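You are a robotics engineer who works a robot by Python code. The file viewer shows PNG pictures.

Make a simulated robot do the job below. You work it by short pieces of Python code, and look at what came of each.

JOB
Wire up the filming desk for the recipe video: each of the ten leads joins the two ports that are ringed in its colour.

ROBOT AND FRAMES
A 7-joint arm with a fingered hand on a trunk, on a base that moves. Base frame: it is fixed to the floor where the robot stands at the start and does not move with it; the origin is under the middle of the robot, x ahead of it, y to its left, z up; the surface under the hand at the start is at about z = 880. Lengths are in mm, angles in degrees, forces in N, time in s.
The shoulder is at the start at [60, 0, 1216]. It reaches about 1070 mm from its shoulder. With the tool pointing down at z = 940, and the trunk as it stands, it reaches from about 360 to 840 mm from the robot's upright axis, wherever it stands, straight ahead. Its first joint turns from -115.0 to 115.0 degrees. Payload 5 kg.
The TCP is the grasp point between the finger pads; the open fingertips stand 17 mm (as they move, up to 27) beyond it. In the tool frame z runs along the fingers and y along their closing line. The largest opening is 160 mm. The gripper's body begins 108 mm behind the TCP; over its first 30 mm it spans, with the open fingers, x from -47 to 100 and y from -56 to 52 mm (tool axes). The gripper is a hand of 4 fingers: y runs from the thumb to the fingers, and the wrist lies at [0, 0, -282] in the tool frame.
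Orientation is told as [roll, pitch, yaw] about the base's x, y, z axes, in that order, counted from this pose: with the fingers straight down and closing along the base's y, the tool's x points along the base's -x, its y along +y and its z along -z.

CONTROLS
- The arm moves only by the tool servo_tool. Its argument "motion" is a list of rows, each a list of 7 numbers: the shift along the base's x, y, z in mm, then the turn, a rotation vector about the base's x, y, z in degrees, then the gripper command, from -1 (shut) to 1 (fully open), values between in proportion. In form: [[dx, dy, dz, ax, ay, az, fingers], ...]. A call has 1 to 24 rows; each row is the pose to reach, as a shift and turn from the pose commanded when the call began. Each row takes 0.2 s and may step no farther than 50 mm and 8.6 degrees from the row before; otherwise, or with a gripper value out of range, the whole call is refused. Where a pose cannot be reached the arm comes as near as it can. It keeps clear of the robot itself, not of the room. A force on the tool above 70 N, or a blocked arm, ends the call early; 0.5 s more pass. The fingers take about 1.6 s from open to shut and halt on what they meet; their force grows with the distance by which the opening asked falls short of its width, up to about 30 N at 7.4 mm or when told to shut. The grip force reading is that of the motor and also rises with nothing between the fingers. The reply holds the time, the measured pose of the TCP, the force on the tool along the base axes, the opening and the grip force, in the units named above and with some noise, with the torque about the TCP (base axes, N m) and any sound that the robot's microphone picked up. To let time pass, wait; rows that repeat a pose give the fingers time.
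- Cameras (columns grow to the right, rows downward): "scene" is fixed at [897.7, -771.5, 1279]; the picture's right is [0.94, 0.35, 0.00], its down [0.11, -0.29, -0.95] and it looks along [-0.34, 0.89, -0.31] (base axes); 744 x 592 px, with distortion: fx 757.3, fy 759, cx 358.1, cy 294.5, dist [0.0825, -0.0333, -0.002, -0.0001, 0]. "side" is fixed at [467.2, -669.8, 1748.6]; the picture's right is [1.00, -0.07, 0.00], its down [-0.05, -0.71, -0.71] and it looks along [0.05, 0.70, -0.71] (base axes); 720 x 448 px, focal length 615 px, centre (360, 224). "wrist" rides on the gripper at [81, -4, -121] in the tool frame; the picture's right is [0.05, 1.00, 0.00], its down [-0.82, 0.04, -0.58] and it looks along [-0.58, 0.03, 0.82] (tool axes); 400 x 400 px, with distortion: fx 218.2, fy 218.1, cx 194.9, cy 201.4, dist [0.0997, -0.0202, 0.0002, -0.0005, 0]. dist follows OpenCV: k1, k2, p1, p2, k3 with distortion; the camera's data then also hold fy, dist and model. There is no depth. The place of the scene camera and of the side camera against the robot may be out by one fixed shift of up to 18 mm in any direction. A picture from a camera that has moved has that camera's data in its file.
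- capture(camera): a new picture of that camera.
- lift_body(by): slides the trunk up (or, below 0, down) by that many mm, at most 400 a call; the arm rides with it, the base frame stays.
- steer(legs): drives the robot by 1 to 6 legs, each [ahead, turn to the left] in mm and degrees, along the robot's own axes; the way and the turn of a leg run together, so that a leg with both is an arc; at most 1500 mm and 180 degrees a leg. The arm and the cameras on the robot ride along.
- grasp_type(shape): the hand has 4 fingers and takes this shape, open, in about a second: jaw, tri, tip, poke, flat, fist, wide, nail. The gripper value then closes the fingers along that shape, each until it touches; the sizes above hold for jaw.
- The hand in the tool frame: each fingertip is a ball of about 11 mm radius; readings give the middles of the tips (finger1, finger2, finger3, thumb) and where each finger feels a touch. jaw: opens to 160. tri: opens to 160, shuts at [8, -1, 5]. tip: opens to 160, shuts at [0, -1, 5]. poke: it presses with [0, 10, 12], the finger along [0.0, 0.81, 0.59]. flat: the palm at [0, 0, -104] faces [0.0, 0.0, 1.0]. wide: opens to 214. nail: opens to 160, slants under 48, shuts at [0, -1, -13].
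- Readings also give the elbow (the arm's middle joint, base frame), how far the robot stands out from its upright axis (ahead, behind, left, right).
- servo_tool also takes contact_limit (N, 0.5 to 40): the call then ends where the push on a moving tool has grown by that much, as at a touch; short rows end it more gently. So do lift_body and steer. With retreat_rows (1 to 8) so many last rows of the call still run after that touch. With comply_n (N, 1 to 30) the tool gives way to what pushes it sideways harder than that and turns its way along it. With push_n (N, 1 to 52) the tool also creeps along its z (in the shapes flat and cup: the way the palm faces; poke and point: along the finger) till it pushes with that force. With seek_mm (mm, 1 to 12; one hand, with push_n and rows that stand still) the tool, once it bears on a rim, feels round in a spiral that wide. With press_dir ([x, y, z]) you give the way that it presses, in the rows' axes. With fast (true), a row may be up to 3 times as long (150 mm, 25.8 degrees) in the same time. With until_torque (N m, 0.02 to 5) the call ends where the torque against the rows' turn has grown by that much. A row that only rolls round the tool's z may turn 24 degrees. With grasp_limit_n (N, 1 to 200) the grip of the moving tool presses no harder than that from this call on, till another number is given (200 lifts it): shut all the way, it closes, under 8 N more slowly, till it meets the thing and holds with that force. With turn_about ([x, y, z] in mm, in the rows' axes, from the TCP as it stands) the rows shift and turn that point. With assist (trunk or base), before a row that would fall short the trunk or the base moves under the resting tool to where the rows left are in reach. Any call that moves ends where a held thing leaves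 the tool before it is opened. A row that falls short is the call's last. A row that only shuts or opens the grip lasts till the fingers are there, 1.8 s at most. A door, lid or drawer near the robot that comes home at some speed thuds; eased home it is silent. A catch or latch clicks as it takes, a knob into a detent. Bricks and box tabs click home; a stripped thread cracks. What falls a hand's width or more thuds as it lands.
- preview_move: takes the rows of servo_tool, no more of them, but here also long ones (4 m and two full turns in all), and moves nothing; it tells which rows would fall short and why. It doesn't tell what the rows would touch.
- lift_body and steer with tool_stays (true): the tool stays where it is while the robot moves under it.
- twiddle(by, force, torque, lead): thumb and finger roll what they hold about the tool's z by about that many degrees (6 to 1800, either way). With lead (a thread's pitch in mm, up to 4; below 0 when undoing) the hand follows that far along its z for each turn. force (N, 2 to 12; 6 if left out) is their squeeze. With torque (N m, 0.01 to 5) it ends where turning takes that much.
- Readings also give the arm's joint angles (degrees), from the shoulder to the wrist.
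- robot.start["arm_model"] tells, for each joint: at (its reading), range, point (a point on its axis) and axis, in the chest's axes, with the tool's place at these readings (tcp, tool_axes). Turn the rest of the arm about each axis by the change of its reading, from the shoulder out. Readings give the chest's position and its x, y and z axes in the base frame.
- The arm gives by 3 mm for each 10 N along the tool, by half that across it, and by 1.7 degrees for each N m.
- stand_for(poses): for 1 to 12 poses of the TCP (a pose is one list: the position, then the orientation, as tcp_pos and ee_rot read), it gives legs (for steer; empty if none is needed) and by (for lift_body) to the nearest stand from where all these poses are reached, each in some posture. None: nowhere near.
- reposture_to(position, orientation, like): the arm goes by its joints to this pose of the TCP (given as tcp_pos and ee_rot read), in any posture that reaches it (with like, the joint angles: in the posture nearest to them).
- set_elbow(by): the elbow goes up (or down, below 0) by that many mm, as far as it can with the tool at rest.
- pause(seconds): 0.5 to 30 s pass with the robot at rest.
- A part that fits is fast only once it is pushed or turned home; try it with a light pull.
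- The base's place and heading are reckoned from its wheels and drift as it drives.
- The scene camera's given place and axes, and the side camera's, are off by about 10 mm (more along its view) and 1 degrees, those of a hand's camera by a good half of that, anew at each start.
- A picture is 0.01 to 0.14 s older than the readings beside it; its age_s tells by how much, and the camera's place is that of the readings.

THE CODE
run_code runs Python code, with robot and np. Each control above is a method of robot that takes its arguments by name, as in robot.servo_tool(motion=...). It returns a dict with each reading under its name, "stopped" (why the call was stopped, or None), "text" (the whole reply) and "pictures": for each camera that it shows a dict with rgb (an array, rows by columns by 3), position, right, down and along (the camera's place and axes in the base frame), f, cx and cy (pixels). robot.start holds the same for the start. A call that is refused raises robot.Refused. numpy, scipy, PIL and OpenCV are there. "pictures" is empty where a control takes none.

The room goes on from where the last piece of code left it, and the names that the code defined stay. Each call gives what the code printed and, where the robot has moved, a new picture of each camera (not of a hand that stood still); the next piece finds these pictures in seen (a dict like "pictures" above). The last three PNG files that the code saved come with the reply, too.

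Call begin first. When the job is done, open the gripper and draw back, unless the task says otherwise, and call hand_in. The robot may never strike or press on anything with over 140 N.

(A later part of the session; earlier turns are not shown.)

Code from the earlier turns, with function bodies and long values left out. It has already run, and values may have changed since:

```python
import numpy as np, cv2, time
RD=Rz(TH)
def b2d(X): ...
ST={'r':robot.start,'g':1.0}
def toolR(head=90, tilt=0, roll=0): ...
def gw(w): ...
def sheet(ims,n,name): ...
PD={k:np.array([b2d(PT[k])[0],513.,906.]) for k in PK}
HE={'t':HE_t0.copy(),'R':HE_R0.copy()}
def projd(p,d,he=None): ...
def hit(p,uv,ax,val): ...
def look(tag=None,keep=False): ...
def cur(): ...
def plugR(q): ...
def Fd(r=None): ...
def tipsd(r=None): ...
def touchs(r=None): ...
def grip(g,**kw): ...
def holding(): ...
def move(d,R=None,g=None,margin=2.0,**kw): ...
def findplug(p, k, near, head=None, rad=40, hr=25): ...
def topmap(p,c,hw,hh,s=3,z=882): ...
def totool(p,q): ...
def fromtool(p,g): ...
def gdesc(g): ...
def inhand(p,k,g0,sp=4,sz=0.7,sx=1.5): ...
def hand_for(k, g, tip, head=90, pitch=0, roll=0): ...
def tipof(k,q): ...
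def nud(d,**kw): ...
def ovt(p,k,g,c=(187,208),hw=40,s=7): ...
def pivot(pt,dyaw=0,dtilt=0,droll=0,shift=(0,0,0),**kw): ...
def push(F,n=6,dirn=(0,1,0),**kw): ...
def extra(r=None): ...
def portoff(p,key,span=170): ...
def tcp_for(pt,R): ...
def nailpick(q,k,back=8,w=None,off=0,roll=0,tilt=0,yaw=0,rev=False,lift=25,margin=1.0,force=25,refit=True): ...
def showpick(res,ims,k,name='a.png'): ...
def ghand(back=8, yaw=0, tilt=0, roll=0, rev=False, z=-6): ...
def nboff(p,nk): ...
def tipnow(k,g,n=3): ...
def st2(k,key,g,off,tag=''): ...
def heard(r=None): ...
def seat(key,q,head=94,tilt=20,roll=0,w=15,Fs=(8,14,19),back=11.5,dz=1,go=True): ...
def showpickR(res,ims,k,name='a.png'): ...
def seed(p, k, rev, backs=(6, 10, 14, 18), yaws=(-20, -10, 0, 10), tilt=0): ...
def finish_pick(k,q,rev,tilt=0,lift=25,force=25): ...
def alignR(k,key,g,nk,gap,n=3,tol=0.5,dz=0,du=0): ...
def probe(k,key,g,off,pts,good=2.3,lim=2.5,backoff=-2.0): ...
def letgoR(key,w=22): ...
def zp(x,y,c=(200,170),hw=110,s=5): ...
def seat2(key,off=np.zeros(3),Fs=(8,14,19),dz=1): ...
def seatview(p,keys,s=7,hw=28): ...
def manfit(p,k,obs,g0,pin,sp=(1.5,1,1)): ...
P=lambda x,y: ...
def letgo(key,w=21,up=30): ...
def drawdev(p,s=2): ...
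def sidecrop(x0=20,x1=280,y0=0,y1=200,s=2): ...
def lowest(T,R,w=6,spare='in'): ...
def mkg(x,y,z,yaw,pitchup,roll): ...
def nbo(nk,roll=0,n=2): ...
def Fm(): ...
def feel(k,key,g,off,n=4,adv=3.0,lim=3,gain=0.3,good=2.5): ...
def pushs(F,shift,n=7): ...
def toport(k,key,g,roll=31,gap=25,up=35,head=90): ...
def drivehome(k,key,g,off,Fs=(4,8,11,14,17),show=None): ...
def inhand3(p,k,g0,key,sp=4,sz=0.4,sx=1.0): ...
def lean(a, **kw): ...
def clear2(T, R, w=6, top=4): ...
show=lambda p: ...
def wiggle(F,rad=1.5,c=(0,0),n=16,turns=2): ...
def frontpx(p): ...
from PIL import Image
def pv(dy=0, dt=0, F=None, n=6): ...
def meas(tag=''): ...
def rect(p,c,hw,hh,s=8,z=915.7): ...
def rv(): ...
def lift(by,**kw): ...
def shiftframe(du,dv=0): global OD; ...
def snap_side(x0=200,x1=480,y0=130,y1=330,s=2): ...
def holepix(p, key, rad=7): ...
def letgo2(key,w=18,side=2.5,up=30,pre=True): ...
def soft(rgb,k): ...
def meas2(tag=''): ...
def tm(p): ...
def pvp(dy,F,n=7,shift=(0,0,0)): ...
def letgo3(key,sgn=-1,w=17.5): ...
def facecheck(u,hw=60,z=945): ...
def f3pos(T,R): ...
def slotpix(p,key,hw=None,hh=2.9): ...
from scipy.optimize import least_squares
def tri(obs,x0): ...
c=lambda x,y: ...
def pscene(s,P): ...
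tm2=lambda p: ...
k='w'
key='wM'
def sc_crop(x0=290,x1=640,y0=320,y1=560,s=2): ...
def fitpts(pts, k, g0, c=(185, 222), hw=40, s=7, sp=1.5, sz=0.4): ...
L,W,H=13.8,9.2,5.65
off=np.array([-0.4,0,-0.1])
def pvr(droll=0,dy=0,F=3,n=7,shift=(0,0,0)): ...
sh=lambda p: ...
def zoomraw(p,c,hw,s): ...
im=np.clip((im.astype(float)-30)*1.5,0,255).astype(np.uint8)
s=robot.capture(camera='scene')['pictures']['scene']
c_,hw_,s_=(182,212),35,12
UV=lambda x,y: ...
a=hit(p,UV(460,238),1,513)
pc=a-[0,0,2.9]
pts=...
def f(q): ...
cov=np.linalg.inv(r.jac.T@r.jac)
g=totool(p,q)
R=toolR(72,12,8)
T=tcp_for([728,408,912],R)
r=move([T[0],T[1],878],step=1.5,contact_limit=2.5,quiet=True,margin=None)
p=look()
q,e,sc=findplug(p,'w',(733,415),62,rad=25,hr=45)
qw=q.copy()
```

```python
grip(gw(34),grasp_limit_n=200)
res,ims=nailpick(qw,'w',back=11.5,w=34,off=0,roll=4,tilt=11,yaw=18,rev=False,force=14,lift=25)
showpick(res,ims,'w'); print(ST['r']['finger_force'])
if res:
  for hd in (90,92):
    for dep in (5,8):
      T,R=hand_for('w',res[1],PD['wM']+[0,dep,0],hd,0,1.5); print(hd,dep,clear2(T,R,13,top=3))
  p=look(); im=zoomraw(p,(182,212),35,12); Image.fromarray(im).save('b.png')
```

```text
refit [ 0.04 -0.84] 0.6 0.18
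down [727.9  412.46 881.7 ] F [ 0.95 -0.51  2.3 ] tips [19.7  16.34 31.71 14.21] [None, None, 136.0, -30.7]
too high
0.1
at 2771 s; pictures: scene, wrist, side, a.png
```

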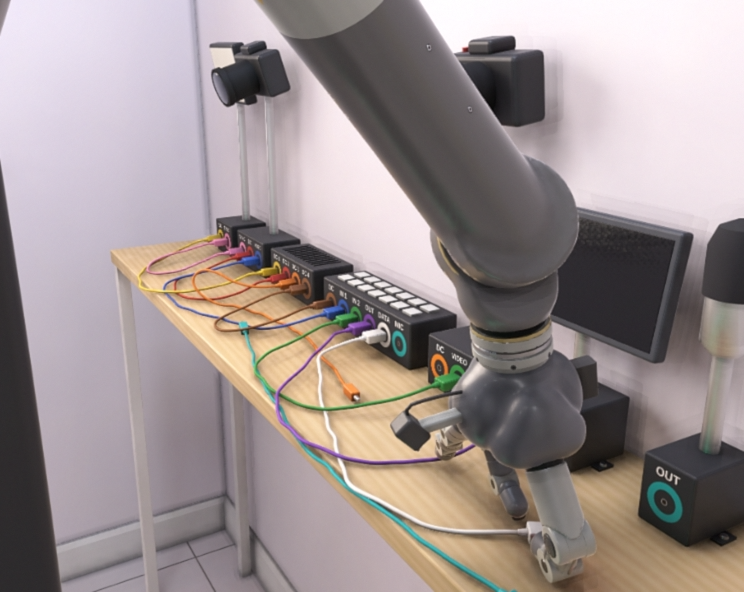

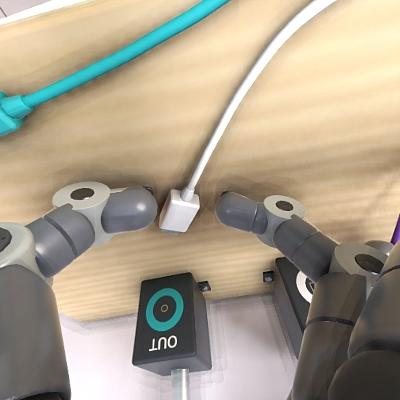

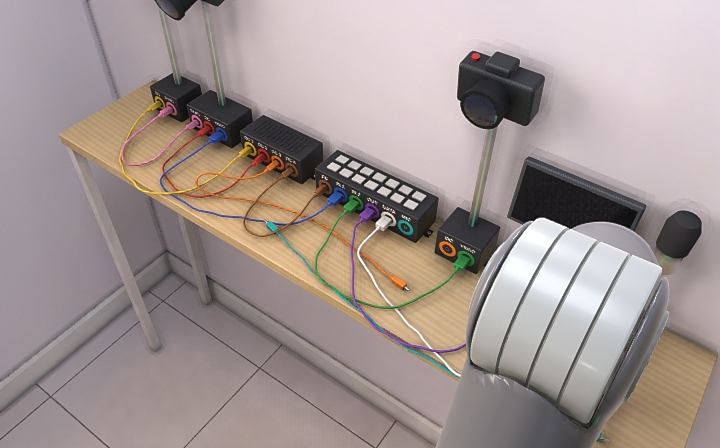

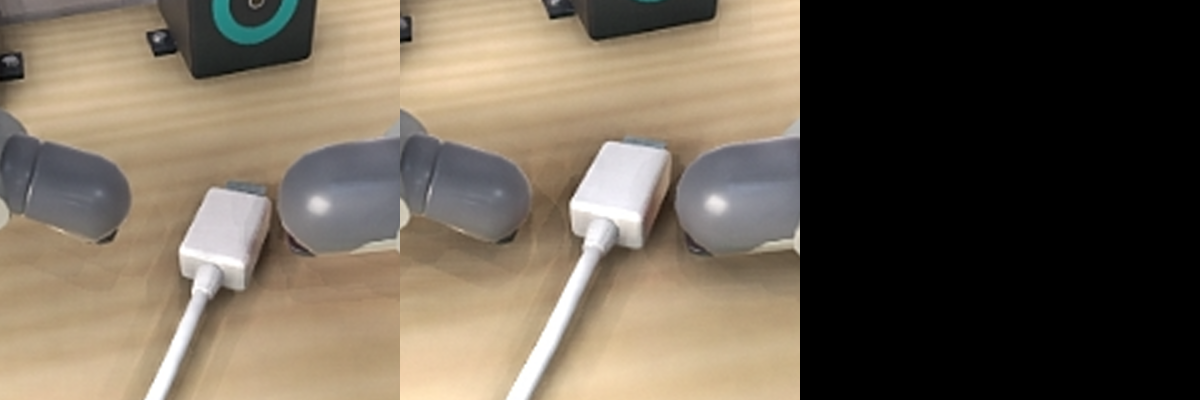

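```python
nud([0,0,1]); r=nud([23,-7,0],step=4,contact_limit=3); print(r['stopped'],Fd(),touchs()); nud([-5,1.5,0]); nud([0,0,25],step=8)
p=look(); q,e,sc=findplug(p,'w',(750,414),60,rad=20,hr=30); print(q,e,sc); qw=q.copy()
R=toolR(q[3]+17,11,2.5); T=tcp_for(q[:3]+plugR(q)@[-11.5,0,0],R); print(T+RD.T@R@np.array([-30,136,-12]))
Image.fromarray(topmap(p,(740,420),60,60,s=4)).save('a.png')
```

```text
None [-0.6  -1.15  0.8 ] [None, None, None, [8.1, -27.9, -2.1]]
[749.81 413.86 885.45  44.42   0.     0.  ] 0.16521058317134588 0.7413001
[635.62 496.02 901.84]
at 2775 s; pictures: scene, wrist, side, a.png
```

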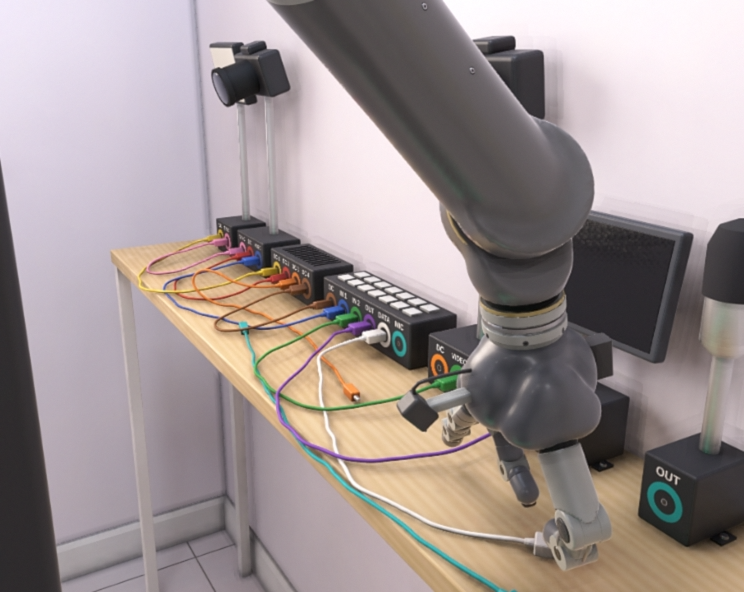

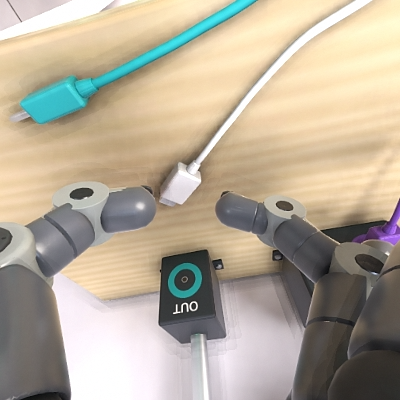

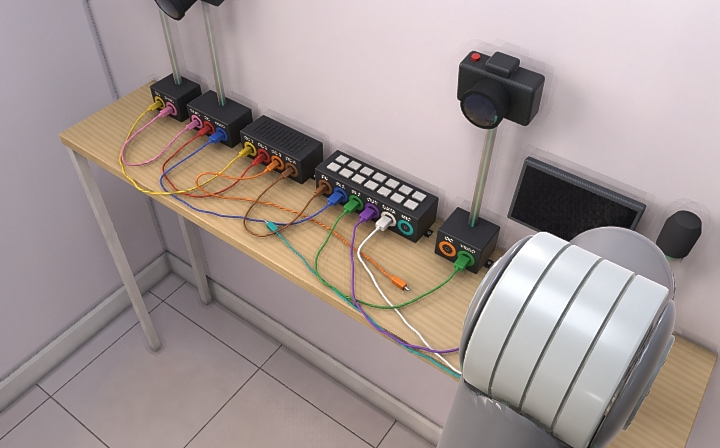

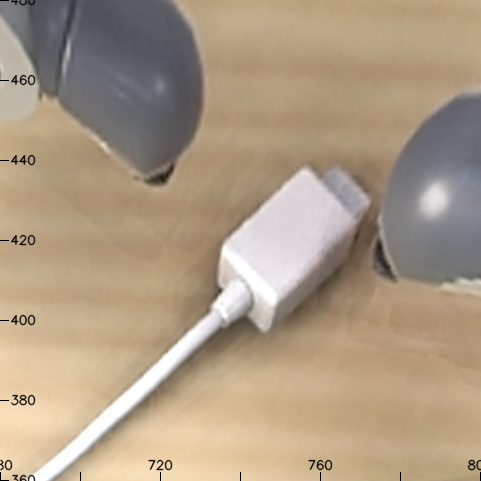

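```python
res,ims=nailpick(qw,'w',back=11.5,w=33,off=0,roll=2.5,tilt=11,yaw=18,rev=False,force=14,lift=25,hov=905)
showpick(res,ims,'w'); print(ST['r']['finger_force'])
if res:
  for hd in (90,92):
    for dep in (5,8):
      T,R=hand_for('w',res[1],PD['wM']+[0,dep,0],hd,0,1.5); print(hd,dep,clear2(T,R,13,top=3))
  p=look(); im=zoomraw(p,(182,212),35,12); Image.fromarray(im).save('b.png')
```

```text
refit [-0.77 -1.93] -0.2 0.17
down [743.43 406.78 879.7 ] F [0.19 0.55 1.8 ] tips [12.27 13.17 22.83 12.6 ] [None, None, None, -21.6]
shut 14.9 14.3 [[31.7, 119.5, -1.8], [0.2, 6.3, -10.4], None, [-2.6, -13.3, -10.0]]
on desk: centre(tool) [-12.79  -5.23  -2.46] yaw -13.1 pitchup -10.0 roll -4.5 0.24
lifted : centre(tool) [-11.46  -4.9   -3.55] yaw -13.1 pitchup -9.4 roll -0.8 0.21 w 13.7 [None, [-0.8, 7.0, -11.7], None, [-2.8, -12.8, -9.7]]
6.2
90 5 [(-1.9, 'finger', 'srvM'), (-0.2, 'finger', 'plugvM'), (4.8, 'f1', 'desk')]
90 8 [(-2.8, 'finger', 'plugvM'), (-2.5, 'finger', 'srvM'), (4.8, 'f1', 'desk')]
92 5 [(-1.0, 'finger', 'srvM'), (1.1, 'finger', 'plugvM'), (4.8, 'f1', 'desk')]
92 8 [(-2.0, 'finger', 'srvM'), (-1.4, 'finger', 'plugvM'), (4.8, 'f1', 'desk')]
at 2786 s; pictures: scene, wrist, side, a.png, b.png
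```

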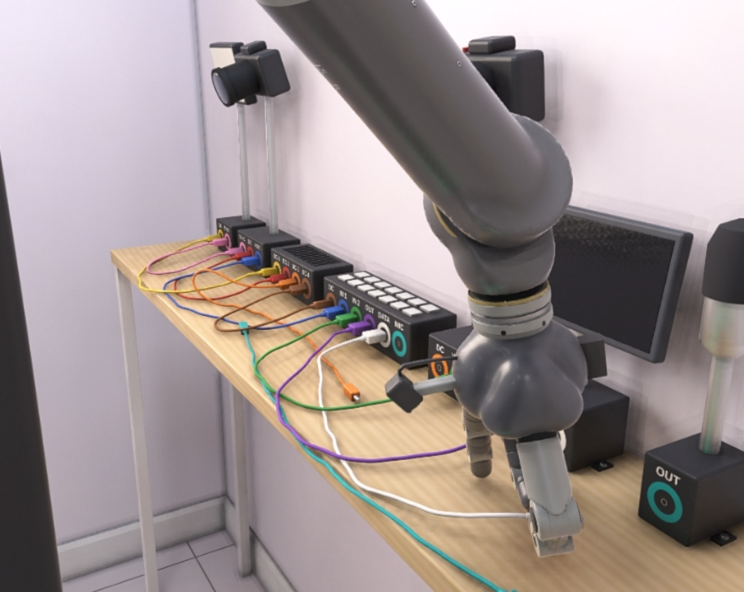

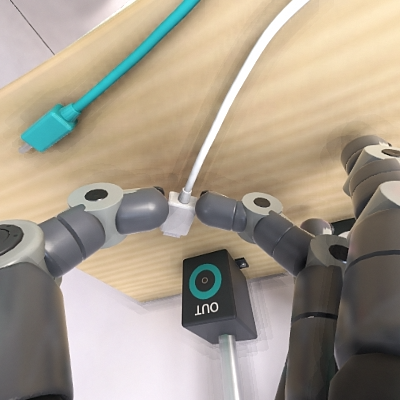

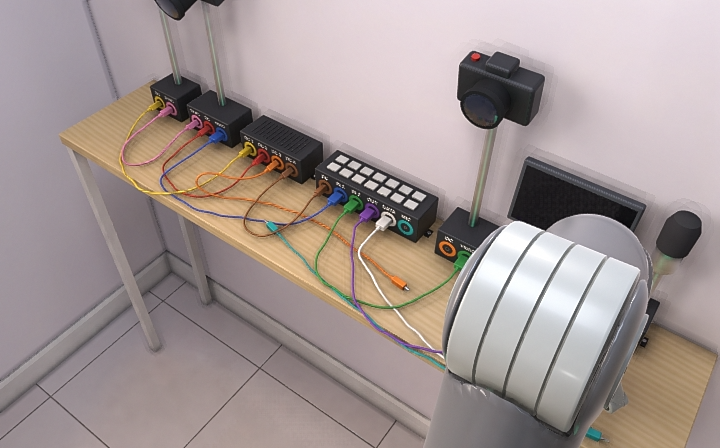

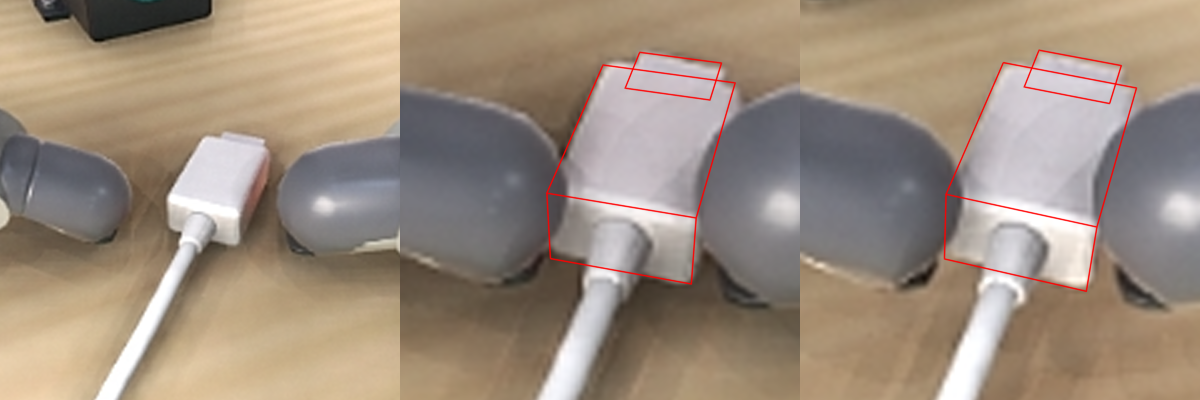

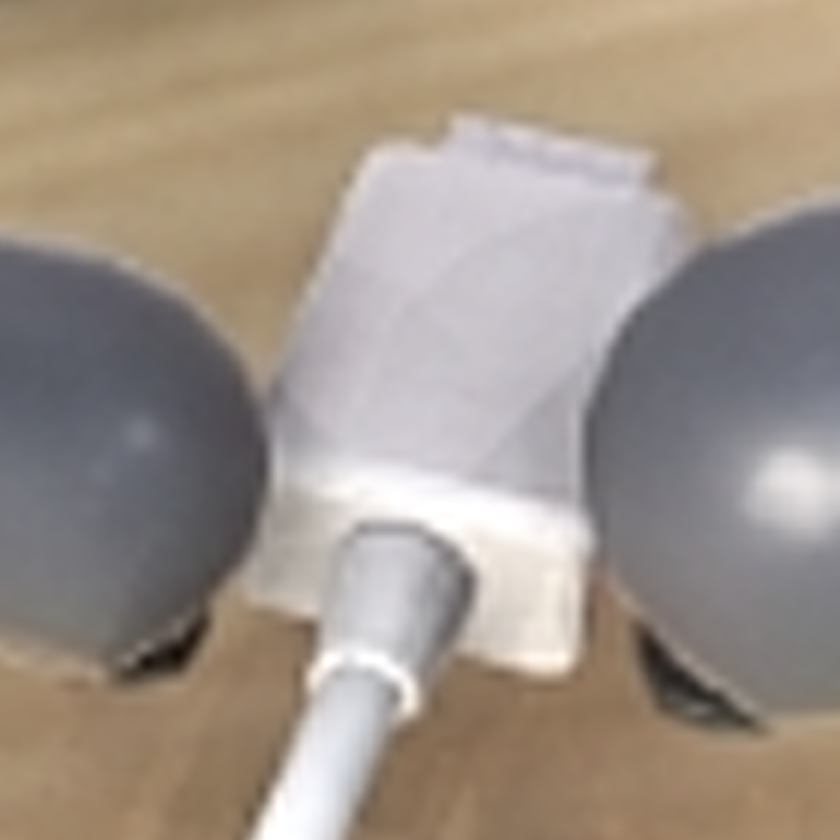

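```python
g=res[1]; nud([0,0,8],step=4); move([668,420,920],toolR(103,10,2),step=8,astep=4)
p=look(); g,qq,e=inhand(p,k,g,sp=1.5,sz=0.3); print(gdesc(g),e,ST['r']['finger_force']); ims=[ovt(p,k,g,c=(182,215),hw=36,s=7)]
T,R=hand_for(k,g,PD[key]+[0,-30,3],91.5,0,2); move(T,R,step=6,astep=3,contact_limit=3); p=look(); print(slotpix(p,key),portoff(p,key))
T,R=hand_for(k,g,PD[key]+[0,-13,0.3],91.5,0,2); print(clear2(T,R,13)); r=move(T,R,step=3,contact_limit=2.5,margin=None); print(r['stopped'],Fd(),touchs())
p=look(); o,s_=slotpix(p,key); print(o,s_,tipof(k,fromtool(p,g))-PD[key]); ims.append(ovt(p,k,g,c=(182,215),hw=36,s=7)); sheet(ims,2,'a.png')
im=zoomraw(p,(180,220),35,12); im=np.clip((im.astype(float)-20)*1.4,0,255).astype(np.uint8); Image.fromarray(im).save('b.png')
```

```text
centre(tool) [-12.23  -4.93  -3.17] yaw -12.9 pitchup -11.6 roll 0.4 0.22075559799382502 6.3
(array([0.5, 0. , 0. ]), np.float32(42.66838)) [0.57 0.1  0.  ]
[(2.1, 'f1', 'desk'), (13.5, 'finger', 'srvM'), (18.9, 'finger', 'plugvM'), (30.9, 'thumb', 'mon')]
None [-0.47  1.04 -0.7 ] [None, [-0.7, 6.9, -11.6], None, [-1.8, -13.1, -11.5]]
[-0.8  0.   0.4] 35.577477 [ -1.37 -13.18   1.6 ]
at 2792 s; pictures: scene, wrist, side, a.png, b.png
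```

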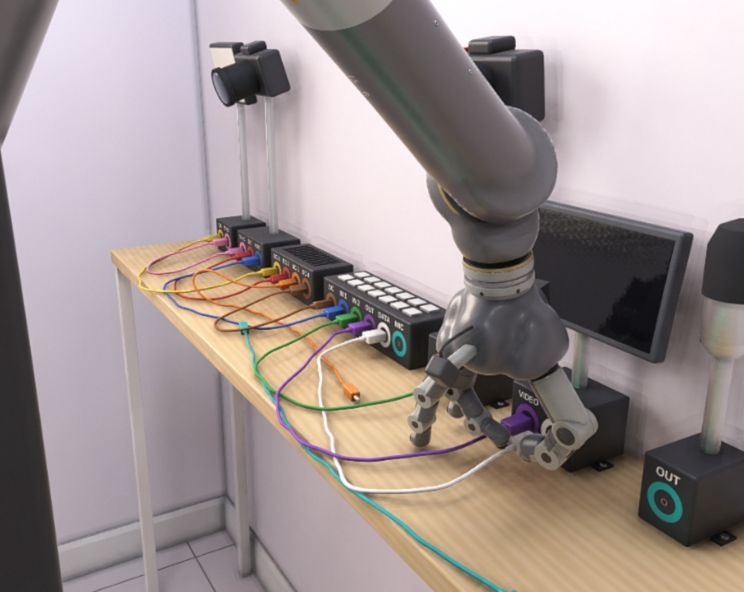

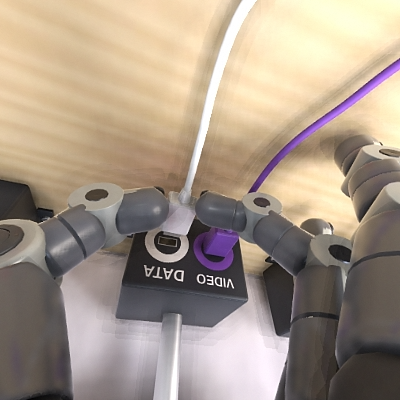

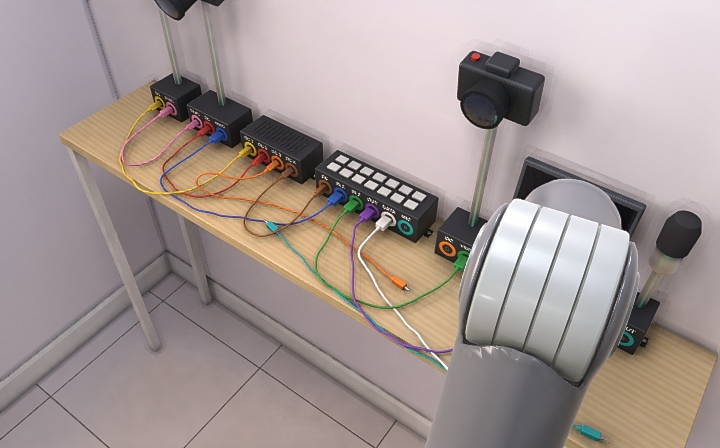

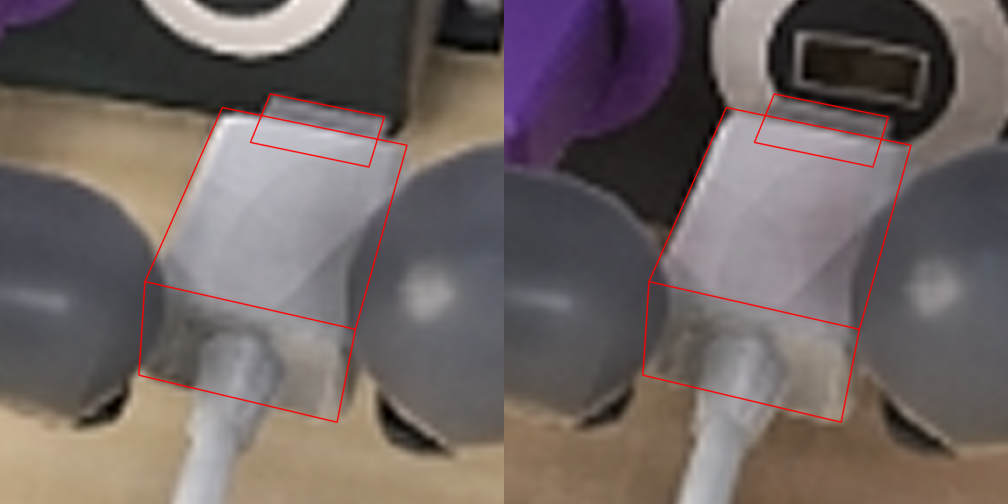

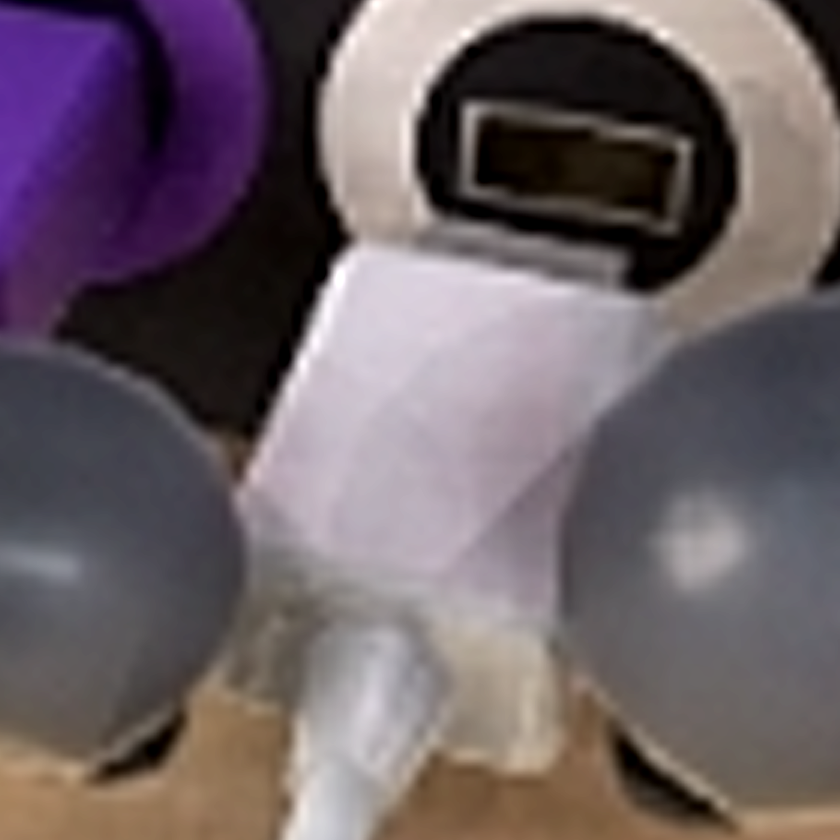

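```python
def centre(gap,dz=0,n=3,fn=None):
    for i in range(n):
        p=look(); o,s_=(fn or slotpix)(p,key); t=tipof(k,fromtool(p,g))-PD[key]-o; e=np.array([-t[0],-gap-t[1],dz-t[2]]); print(' rel',t.round(2),'o',o,round(float(s_)))
        if np.linalg.norm(e[[0,2]])<0.35 and abs(e[1])<1: break
        if i<n-1: nud(e*[0.9,1,0.9],step=2)
    return p,o
p,o=centre(7.5,dz=0.2,n=4); off=o.copy()
r=nud([0,12,0],step=0.8,contact_limit=1.6); t=st2(k,key,g,off,'in'); print(r['stopped'] is not None,touchs())
p=look(); sheet([ovt(p,k,g,c=(182,215),hw=36,s=7)],1,'a.png')
```

```text
rel [ -0.67 -13.18   1.2 ] o [-0.7  0.   0.4] 39
 rel [-0.01 -8.56 -0.95] o [-0.3  0.   0.6] 29
 rel [ 0.01 -7.29 -0.22] o [ 0.4  0.  -0.4] 26
 rel [ 0.18 -7.5   0.57] o [ 0.4  0.  -0.8] 26
  in tip [-0.65  2.46  1.43] F [ 0.85 -0.08 -0.7 ] M [0.04 0.01 0.04] [1, 3] w 13.4 6.1 ["stopped in row 14: the force on the tool changed by as much as was asked; the commanded pose now lies on the row's line, as far along as the tool got"]
True [None, [-0.9, 7.3, -10.7], None, [-2.2, -12.2, -10.4]]
at 2798 s; pictures: scene, wrist, side, a.png
```

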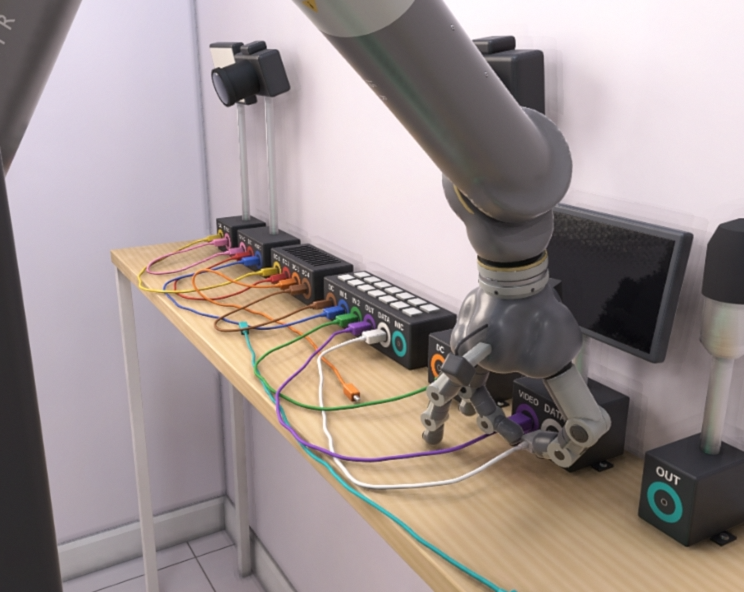

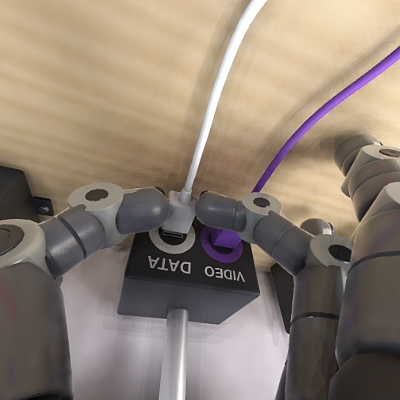

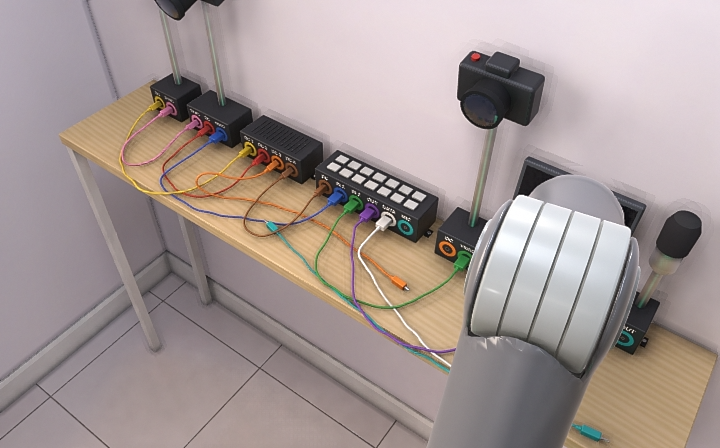

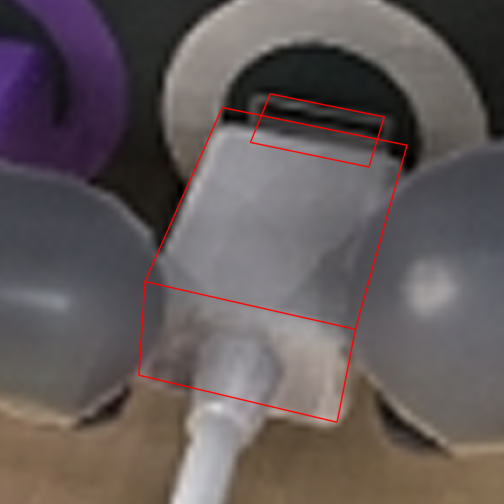

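```python
def zz(p,c=(176,228),hw=22,s=14,gain=2.2,b=15):
    return np.clip((zoomraw(p,c,hw,s).astype(float)-b)*gain,0,255).astype(np.uint8)
def avg(n=3):
    ps=[look() for i in range(n)]; p=dict(ps[0]); p['rgb']=np.mean([a['rgb'] for a in ps],0).astype(np.uint8); return p
p=avg(); ims=[zz(p)]
nud([0,-5,0],step=1.5); p2=avg(); ims.append(zz(p2)); sheet(ims,2,'a.png')
g2,qq,e=inhand3(p2,k,g,key,sp=3,sz=0.3); print(gdesc(g2),e,qq,slotpix(p2,key))
s=robot.capture(camera='scene')['pictures']['scene']; Image.fromarray(cv2.resize(np.ascontiguousarray(s['rgb'][390:480,480:600]),None,fx=8,fy=8,interpolation=cv2.INTER_CUBIC)).save('b.png')
```

```text
centre(tool) [-11.48  -4.4   -1.92] yaw -10.9 pitchup -17.2 roll 0.3 0.24998204033889596 [644.09 487.71 909.77  93.72  -5.4    2.02] (array([-0.5,  0. ,  0.6]), np.float32(23.81173))
at 2799 s; pictures: scene, wrist, side, a.png, b.png
```

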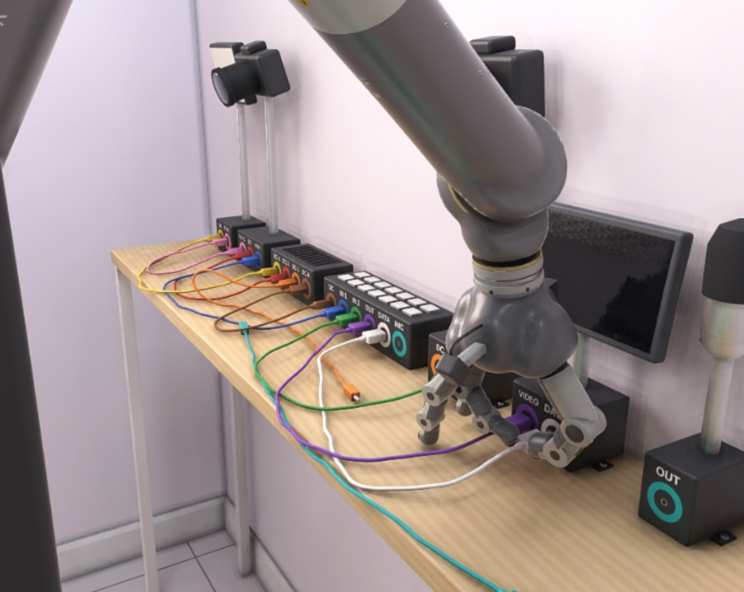

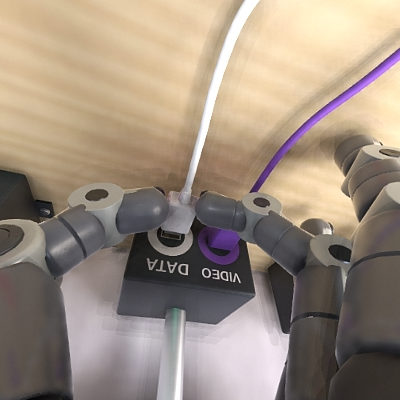

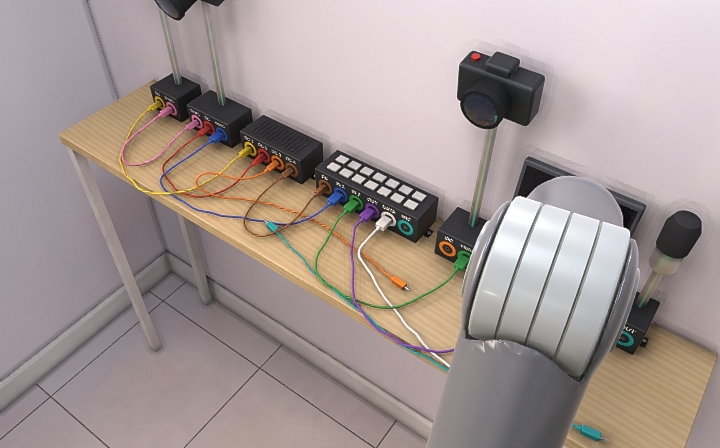

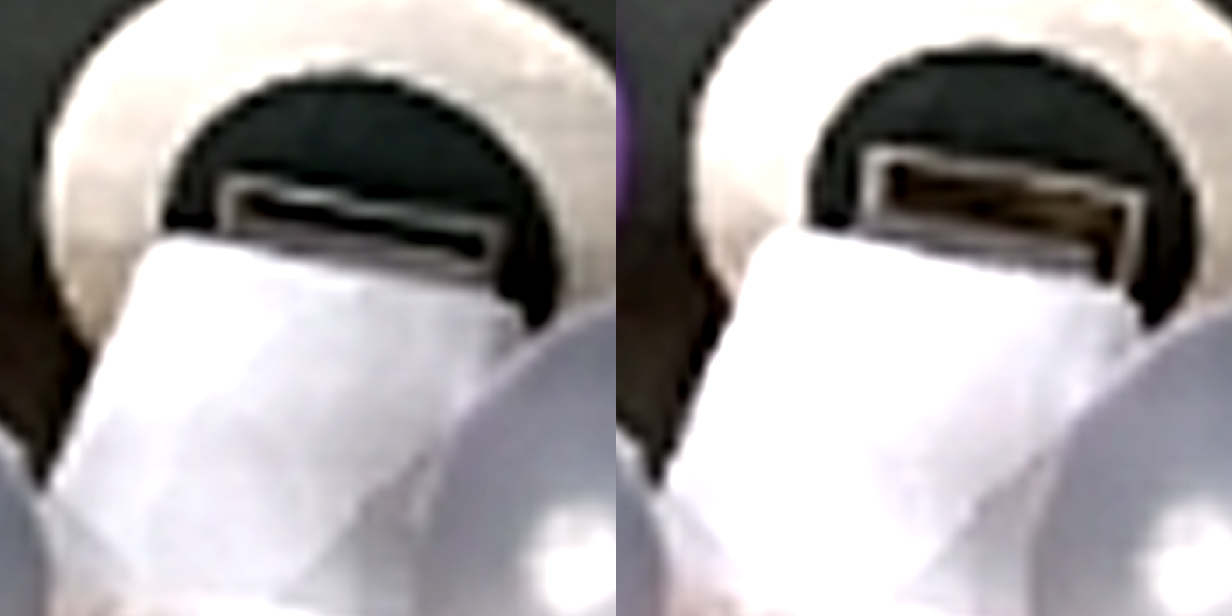

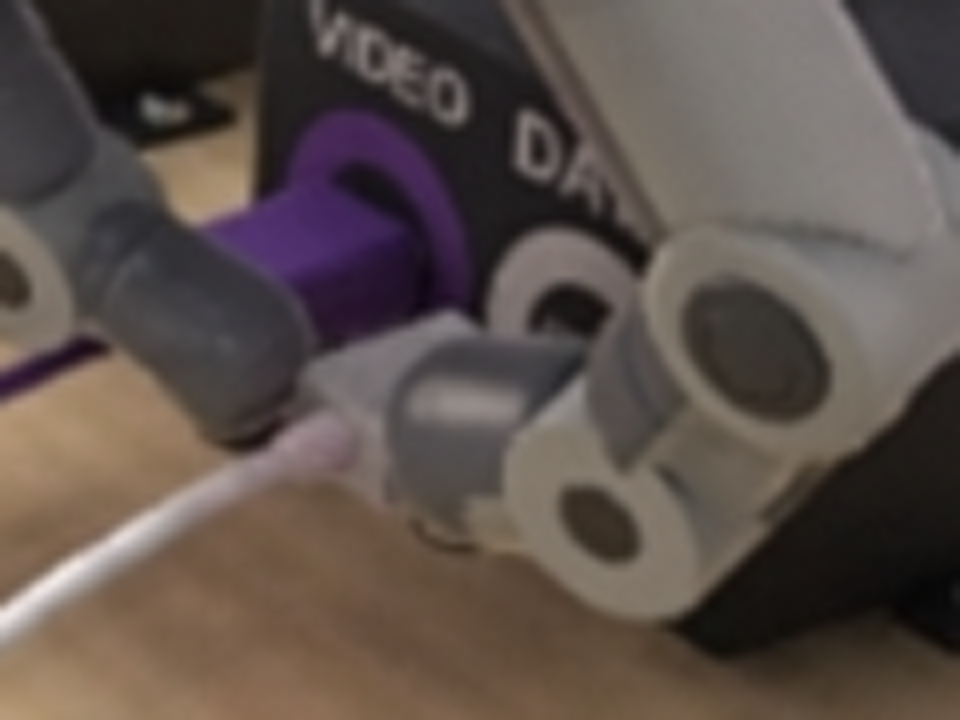

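```python
g2,qq,e=inhand3(p2,k,mkg(-11.8,-4.6,-2.6,-11.5,-15.5,0.3),key,sp=0.7,sz=0.3); print(gdesc(g2),e)
def rayshift(g,a):
    d=g[0]-HE['t']; return (g[0]-d/np.linalg.norm(d)*a,g[1])
oc,_=slotpix(p,key); print('slot in contact view',oc)
for a in (0,1,2,3): print(a,tipof(k,fromtool(p,rayshift(g2,a)))-PD[key]-oc, tipof(k,fromtool(p2,rayshift(g2,a)))-PD[key]-slotpix(p2,key)[0])
sheet([ovt(p,k,g2,c=(182,215),hw=36,s=7),ovt(p2,k,g2,c=(182,215),hw=36,s=7)],2,'a.png')
```

```text
centre(tool) [-11.23  -4.4   -2.23] yaw -10.9 pitchup -17.2 roll 0.2 0.25342287006429426
slot in contact view [-0.4  0.   1.3]
0 [-0.96  1.44 -4.01] [-1.59 -2.94 -2.51]
1 [-0.81  0.69 -3.37] [-1.44 -3.7  -1.88]
2 [-0.66 -0.07 -2.73] [-1.29 -4.45 -1.24]
3 [-0.51 -0.83 -2.1 ] [-1.14 -5.21 -0.6 ]
at 2799 s; pictures: a.png
```

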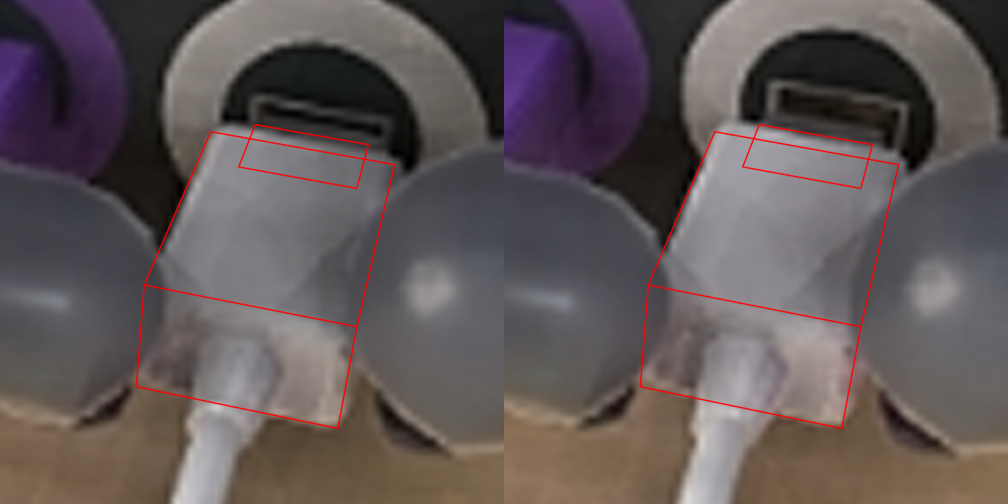

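```python
g3,e=fitpts([((L,W,H),(219,119)),((L,-W,H),(402,153)),((-L,W,H),(146,285)),((-L,-W,H),(357,326)),((-L,W,-H),(138,386)),((-L,-W,-H),(339,428)),((L+9,6,2.25),(266,112)),((L+9,-6,2.25),(381,133))],k,mkg(-11.8,-4.6,-2.6,-11.5,-15,0.3),c=(182,215),hw=36,s=7,sp=3,sz=0.3); print(gdesc(g3),e)
for a in (0,1,2,3): print(a,tipof(k,fromtool(p,rayshift(g3,a)))-PD[key]-oc, tipof(k,fromtool(p2,rayshift(g3,a)))-PD[key]-slotpix(p2,key)[0])
sheet([ovt(p,k,g3,c=(182,215),hw=36,s=7),ovt(p2,k,g3,c=(182,215),hw=36,s=7)],2,'a.png')
```

```text
centre(tool) [-11.58  -4.91  -2.64] yaw -12.3 pitchup -14.5 roll -0.7 0.6980862425879764
0 [ 0.03  1.92 -2.46] [-0.6  -2.47 -0.97]
1 [ 0.18  1.16 -1.83] [-0.45 -3.23 -0.33]
2 [ 0.32  0.4  -1.19] [-0.31 -3.99  0.3 ]
3 [ 0.47 -0.36 -0.56] [-0.16 -4.74  0.94]
at 2799 s; pictures: a.png
```

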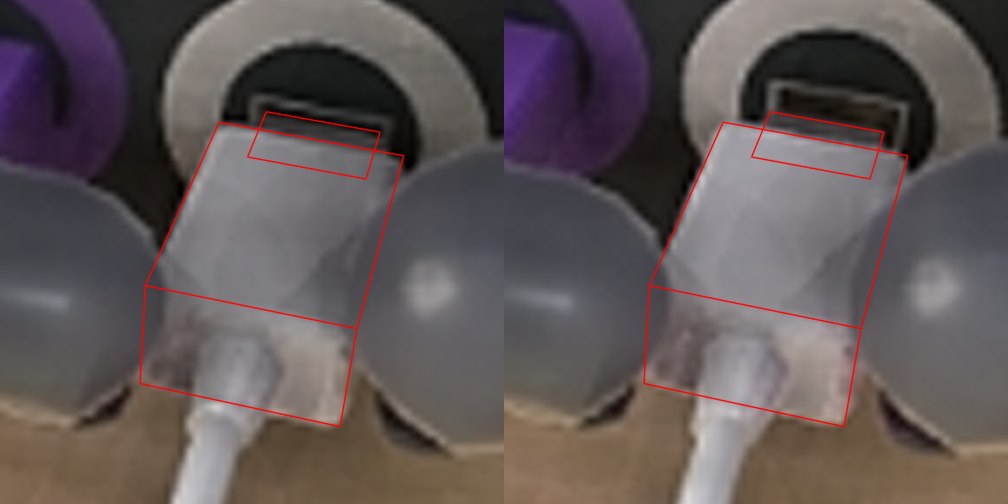

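```python
g=g3; nud([0,-3,0],step=1.5)
T,R=hand_for(k,g,PD[key]+[0,-7,-0.5],91,0.5,2.2); print(clear2(T,R,13)); move(T,R,step=1.5,astep=1.5,margin=None); print(Fd(),touchs(),ST['r']['finger_force'])
p,o=centre(6.5,dz=-0.9,n=4); off=o.copy(); ims=[zz(avg())]
r=nud([0,11,0],step=0.8,contact_limit=2.0); t=st2(k,key,g,off,'in'); print(r['stopped'] is not None,touchs())
p=avg(); ims.append(zz(p)); sheet(ims,2,'a.png'); sheet([ovt(p,k,g,c=(182,215),hw=36,s=7)],1,'b.png')
```

```text
[(0.4, 'f1', 'desk'), (7.4, 'finger', 'srvM'), (12.3, 'finger', 'plugvM'), (25.8, 'thumb', 'mon')]
[ 0.28 -0.03 -0.5 ] [None, [-0.5, 7.1, -11.5], None, [-1.7, -12.0, -10.2]] 6.3
 rel [-0.47 -5.63  1.1 ] o [ 0.2  0.  -0.9] 22
 rel [-0.91 -7.04 -1.25] o [0.4 0.  0.4] 26
 rel [-0.82 -7.05 -1.26] o [0.3 0.  0.4] 26
 rel [ 0.53 -5.74 -1.3 ] o [-0.2  0.   0.4] 22
  in tip [ 1.55  3.07 -1.47] F [ 0.91 -1.72  0.5 ] M [-0.06  0.06  0.02] [0, 1, 3] w 11.8 11.0 ["stopped in row 13: the force on the tool changed by as much as was asked; the commanded pose now lies on the row's line, as far along as the tool got"]
True [[32.9, 94.1, 12.9], [0.1, 8.0, -9.1], None, [-3.2, -11.7, -8.9]]
at 2805 s; pictures: scene, wrist, side, a.png, b.png
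```

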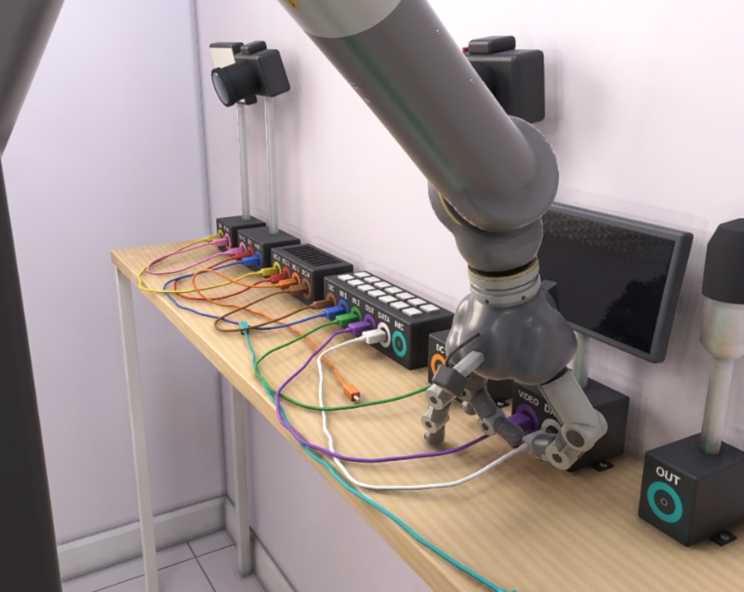

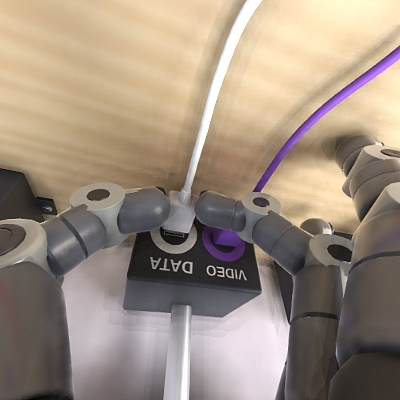

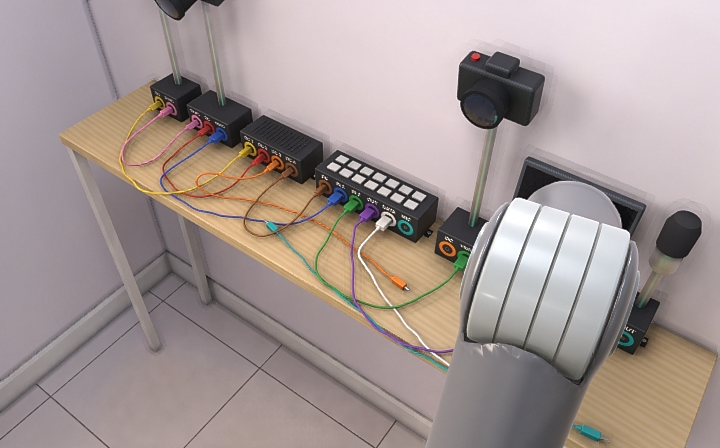

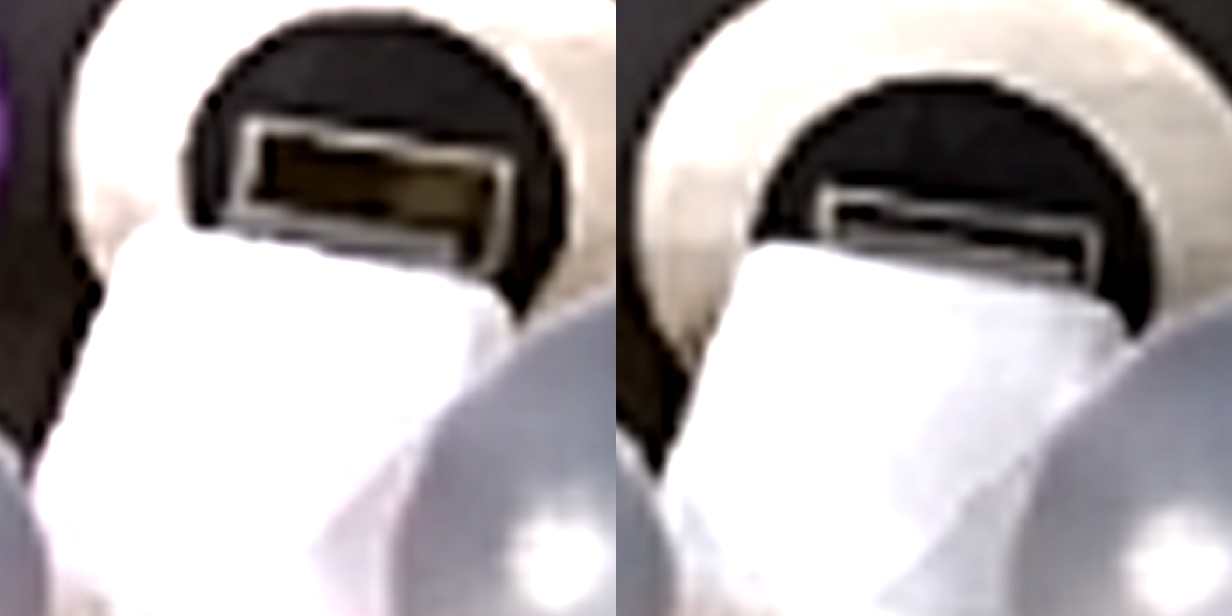

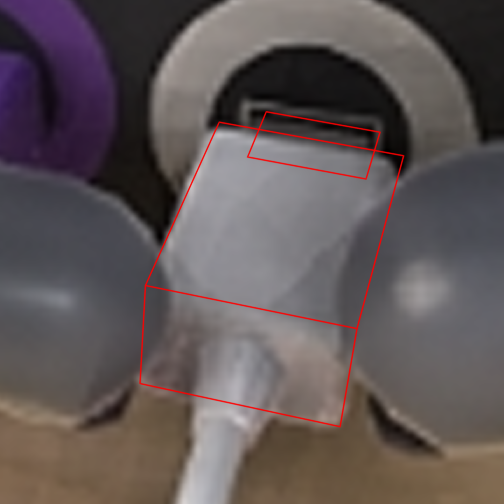

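```python
grip(-1,grasp_limit_n=16)
nud([0,-2.5,0],step=1.2); tip=tipnow(k,g,1); pivot(tip,dyaw=-1,droll=1.0,shift=(0.4,0,1.1),step=1,astep=1); p=avg(); ims=[zz(p)]; print(Fd(),touchs(),ST['r']['finger_force'])
r=nud([0,7,0],step=0.7,contact_limit=2.5); t=st2(k,key,g,off,'in'); print(r['stopped'] is not None,touchs())
p=avg(); ims.append(zz(p)); sheet(ims,2,'a.png'); sheet([ovt(p,k,g,c=(182,215),hw=36,s=7)],1,'b.png')
```

```text
[ 0.64  0.01 -0.6 ] [None, [1.0, 7.0, -6.4], None, [-3.1, -11.7, -7.8]] 15.9
  in tip [ 1.34  2.74 -1.59] F [ 0.32 -1.17 -0.3 ] M [0.03 0.03 0.01] [1, 3] w 10.5 16.3 ["stopped in row 6: the force on the tool changed by as much as was asked; the commanded pose now lies on the row's line, as far along as the tool got"]
True [None, [1.5, 7.2, -8.7], None, [-2.3, -12.4, -8.1]]
at 2810 s; pictures: scene, wrist, side, a.png, b.png
```

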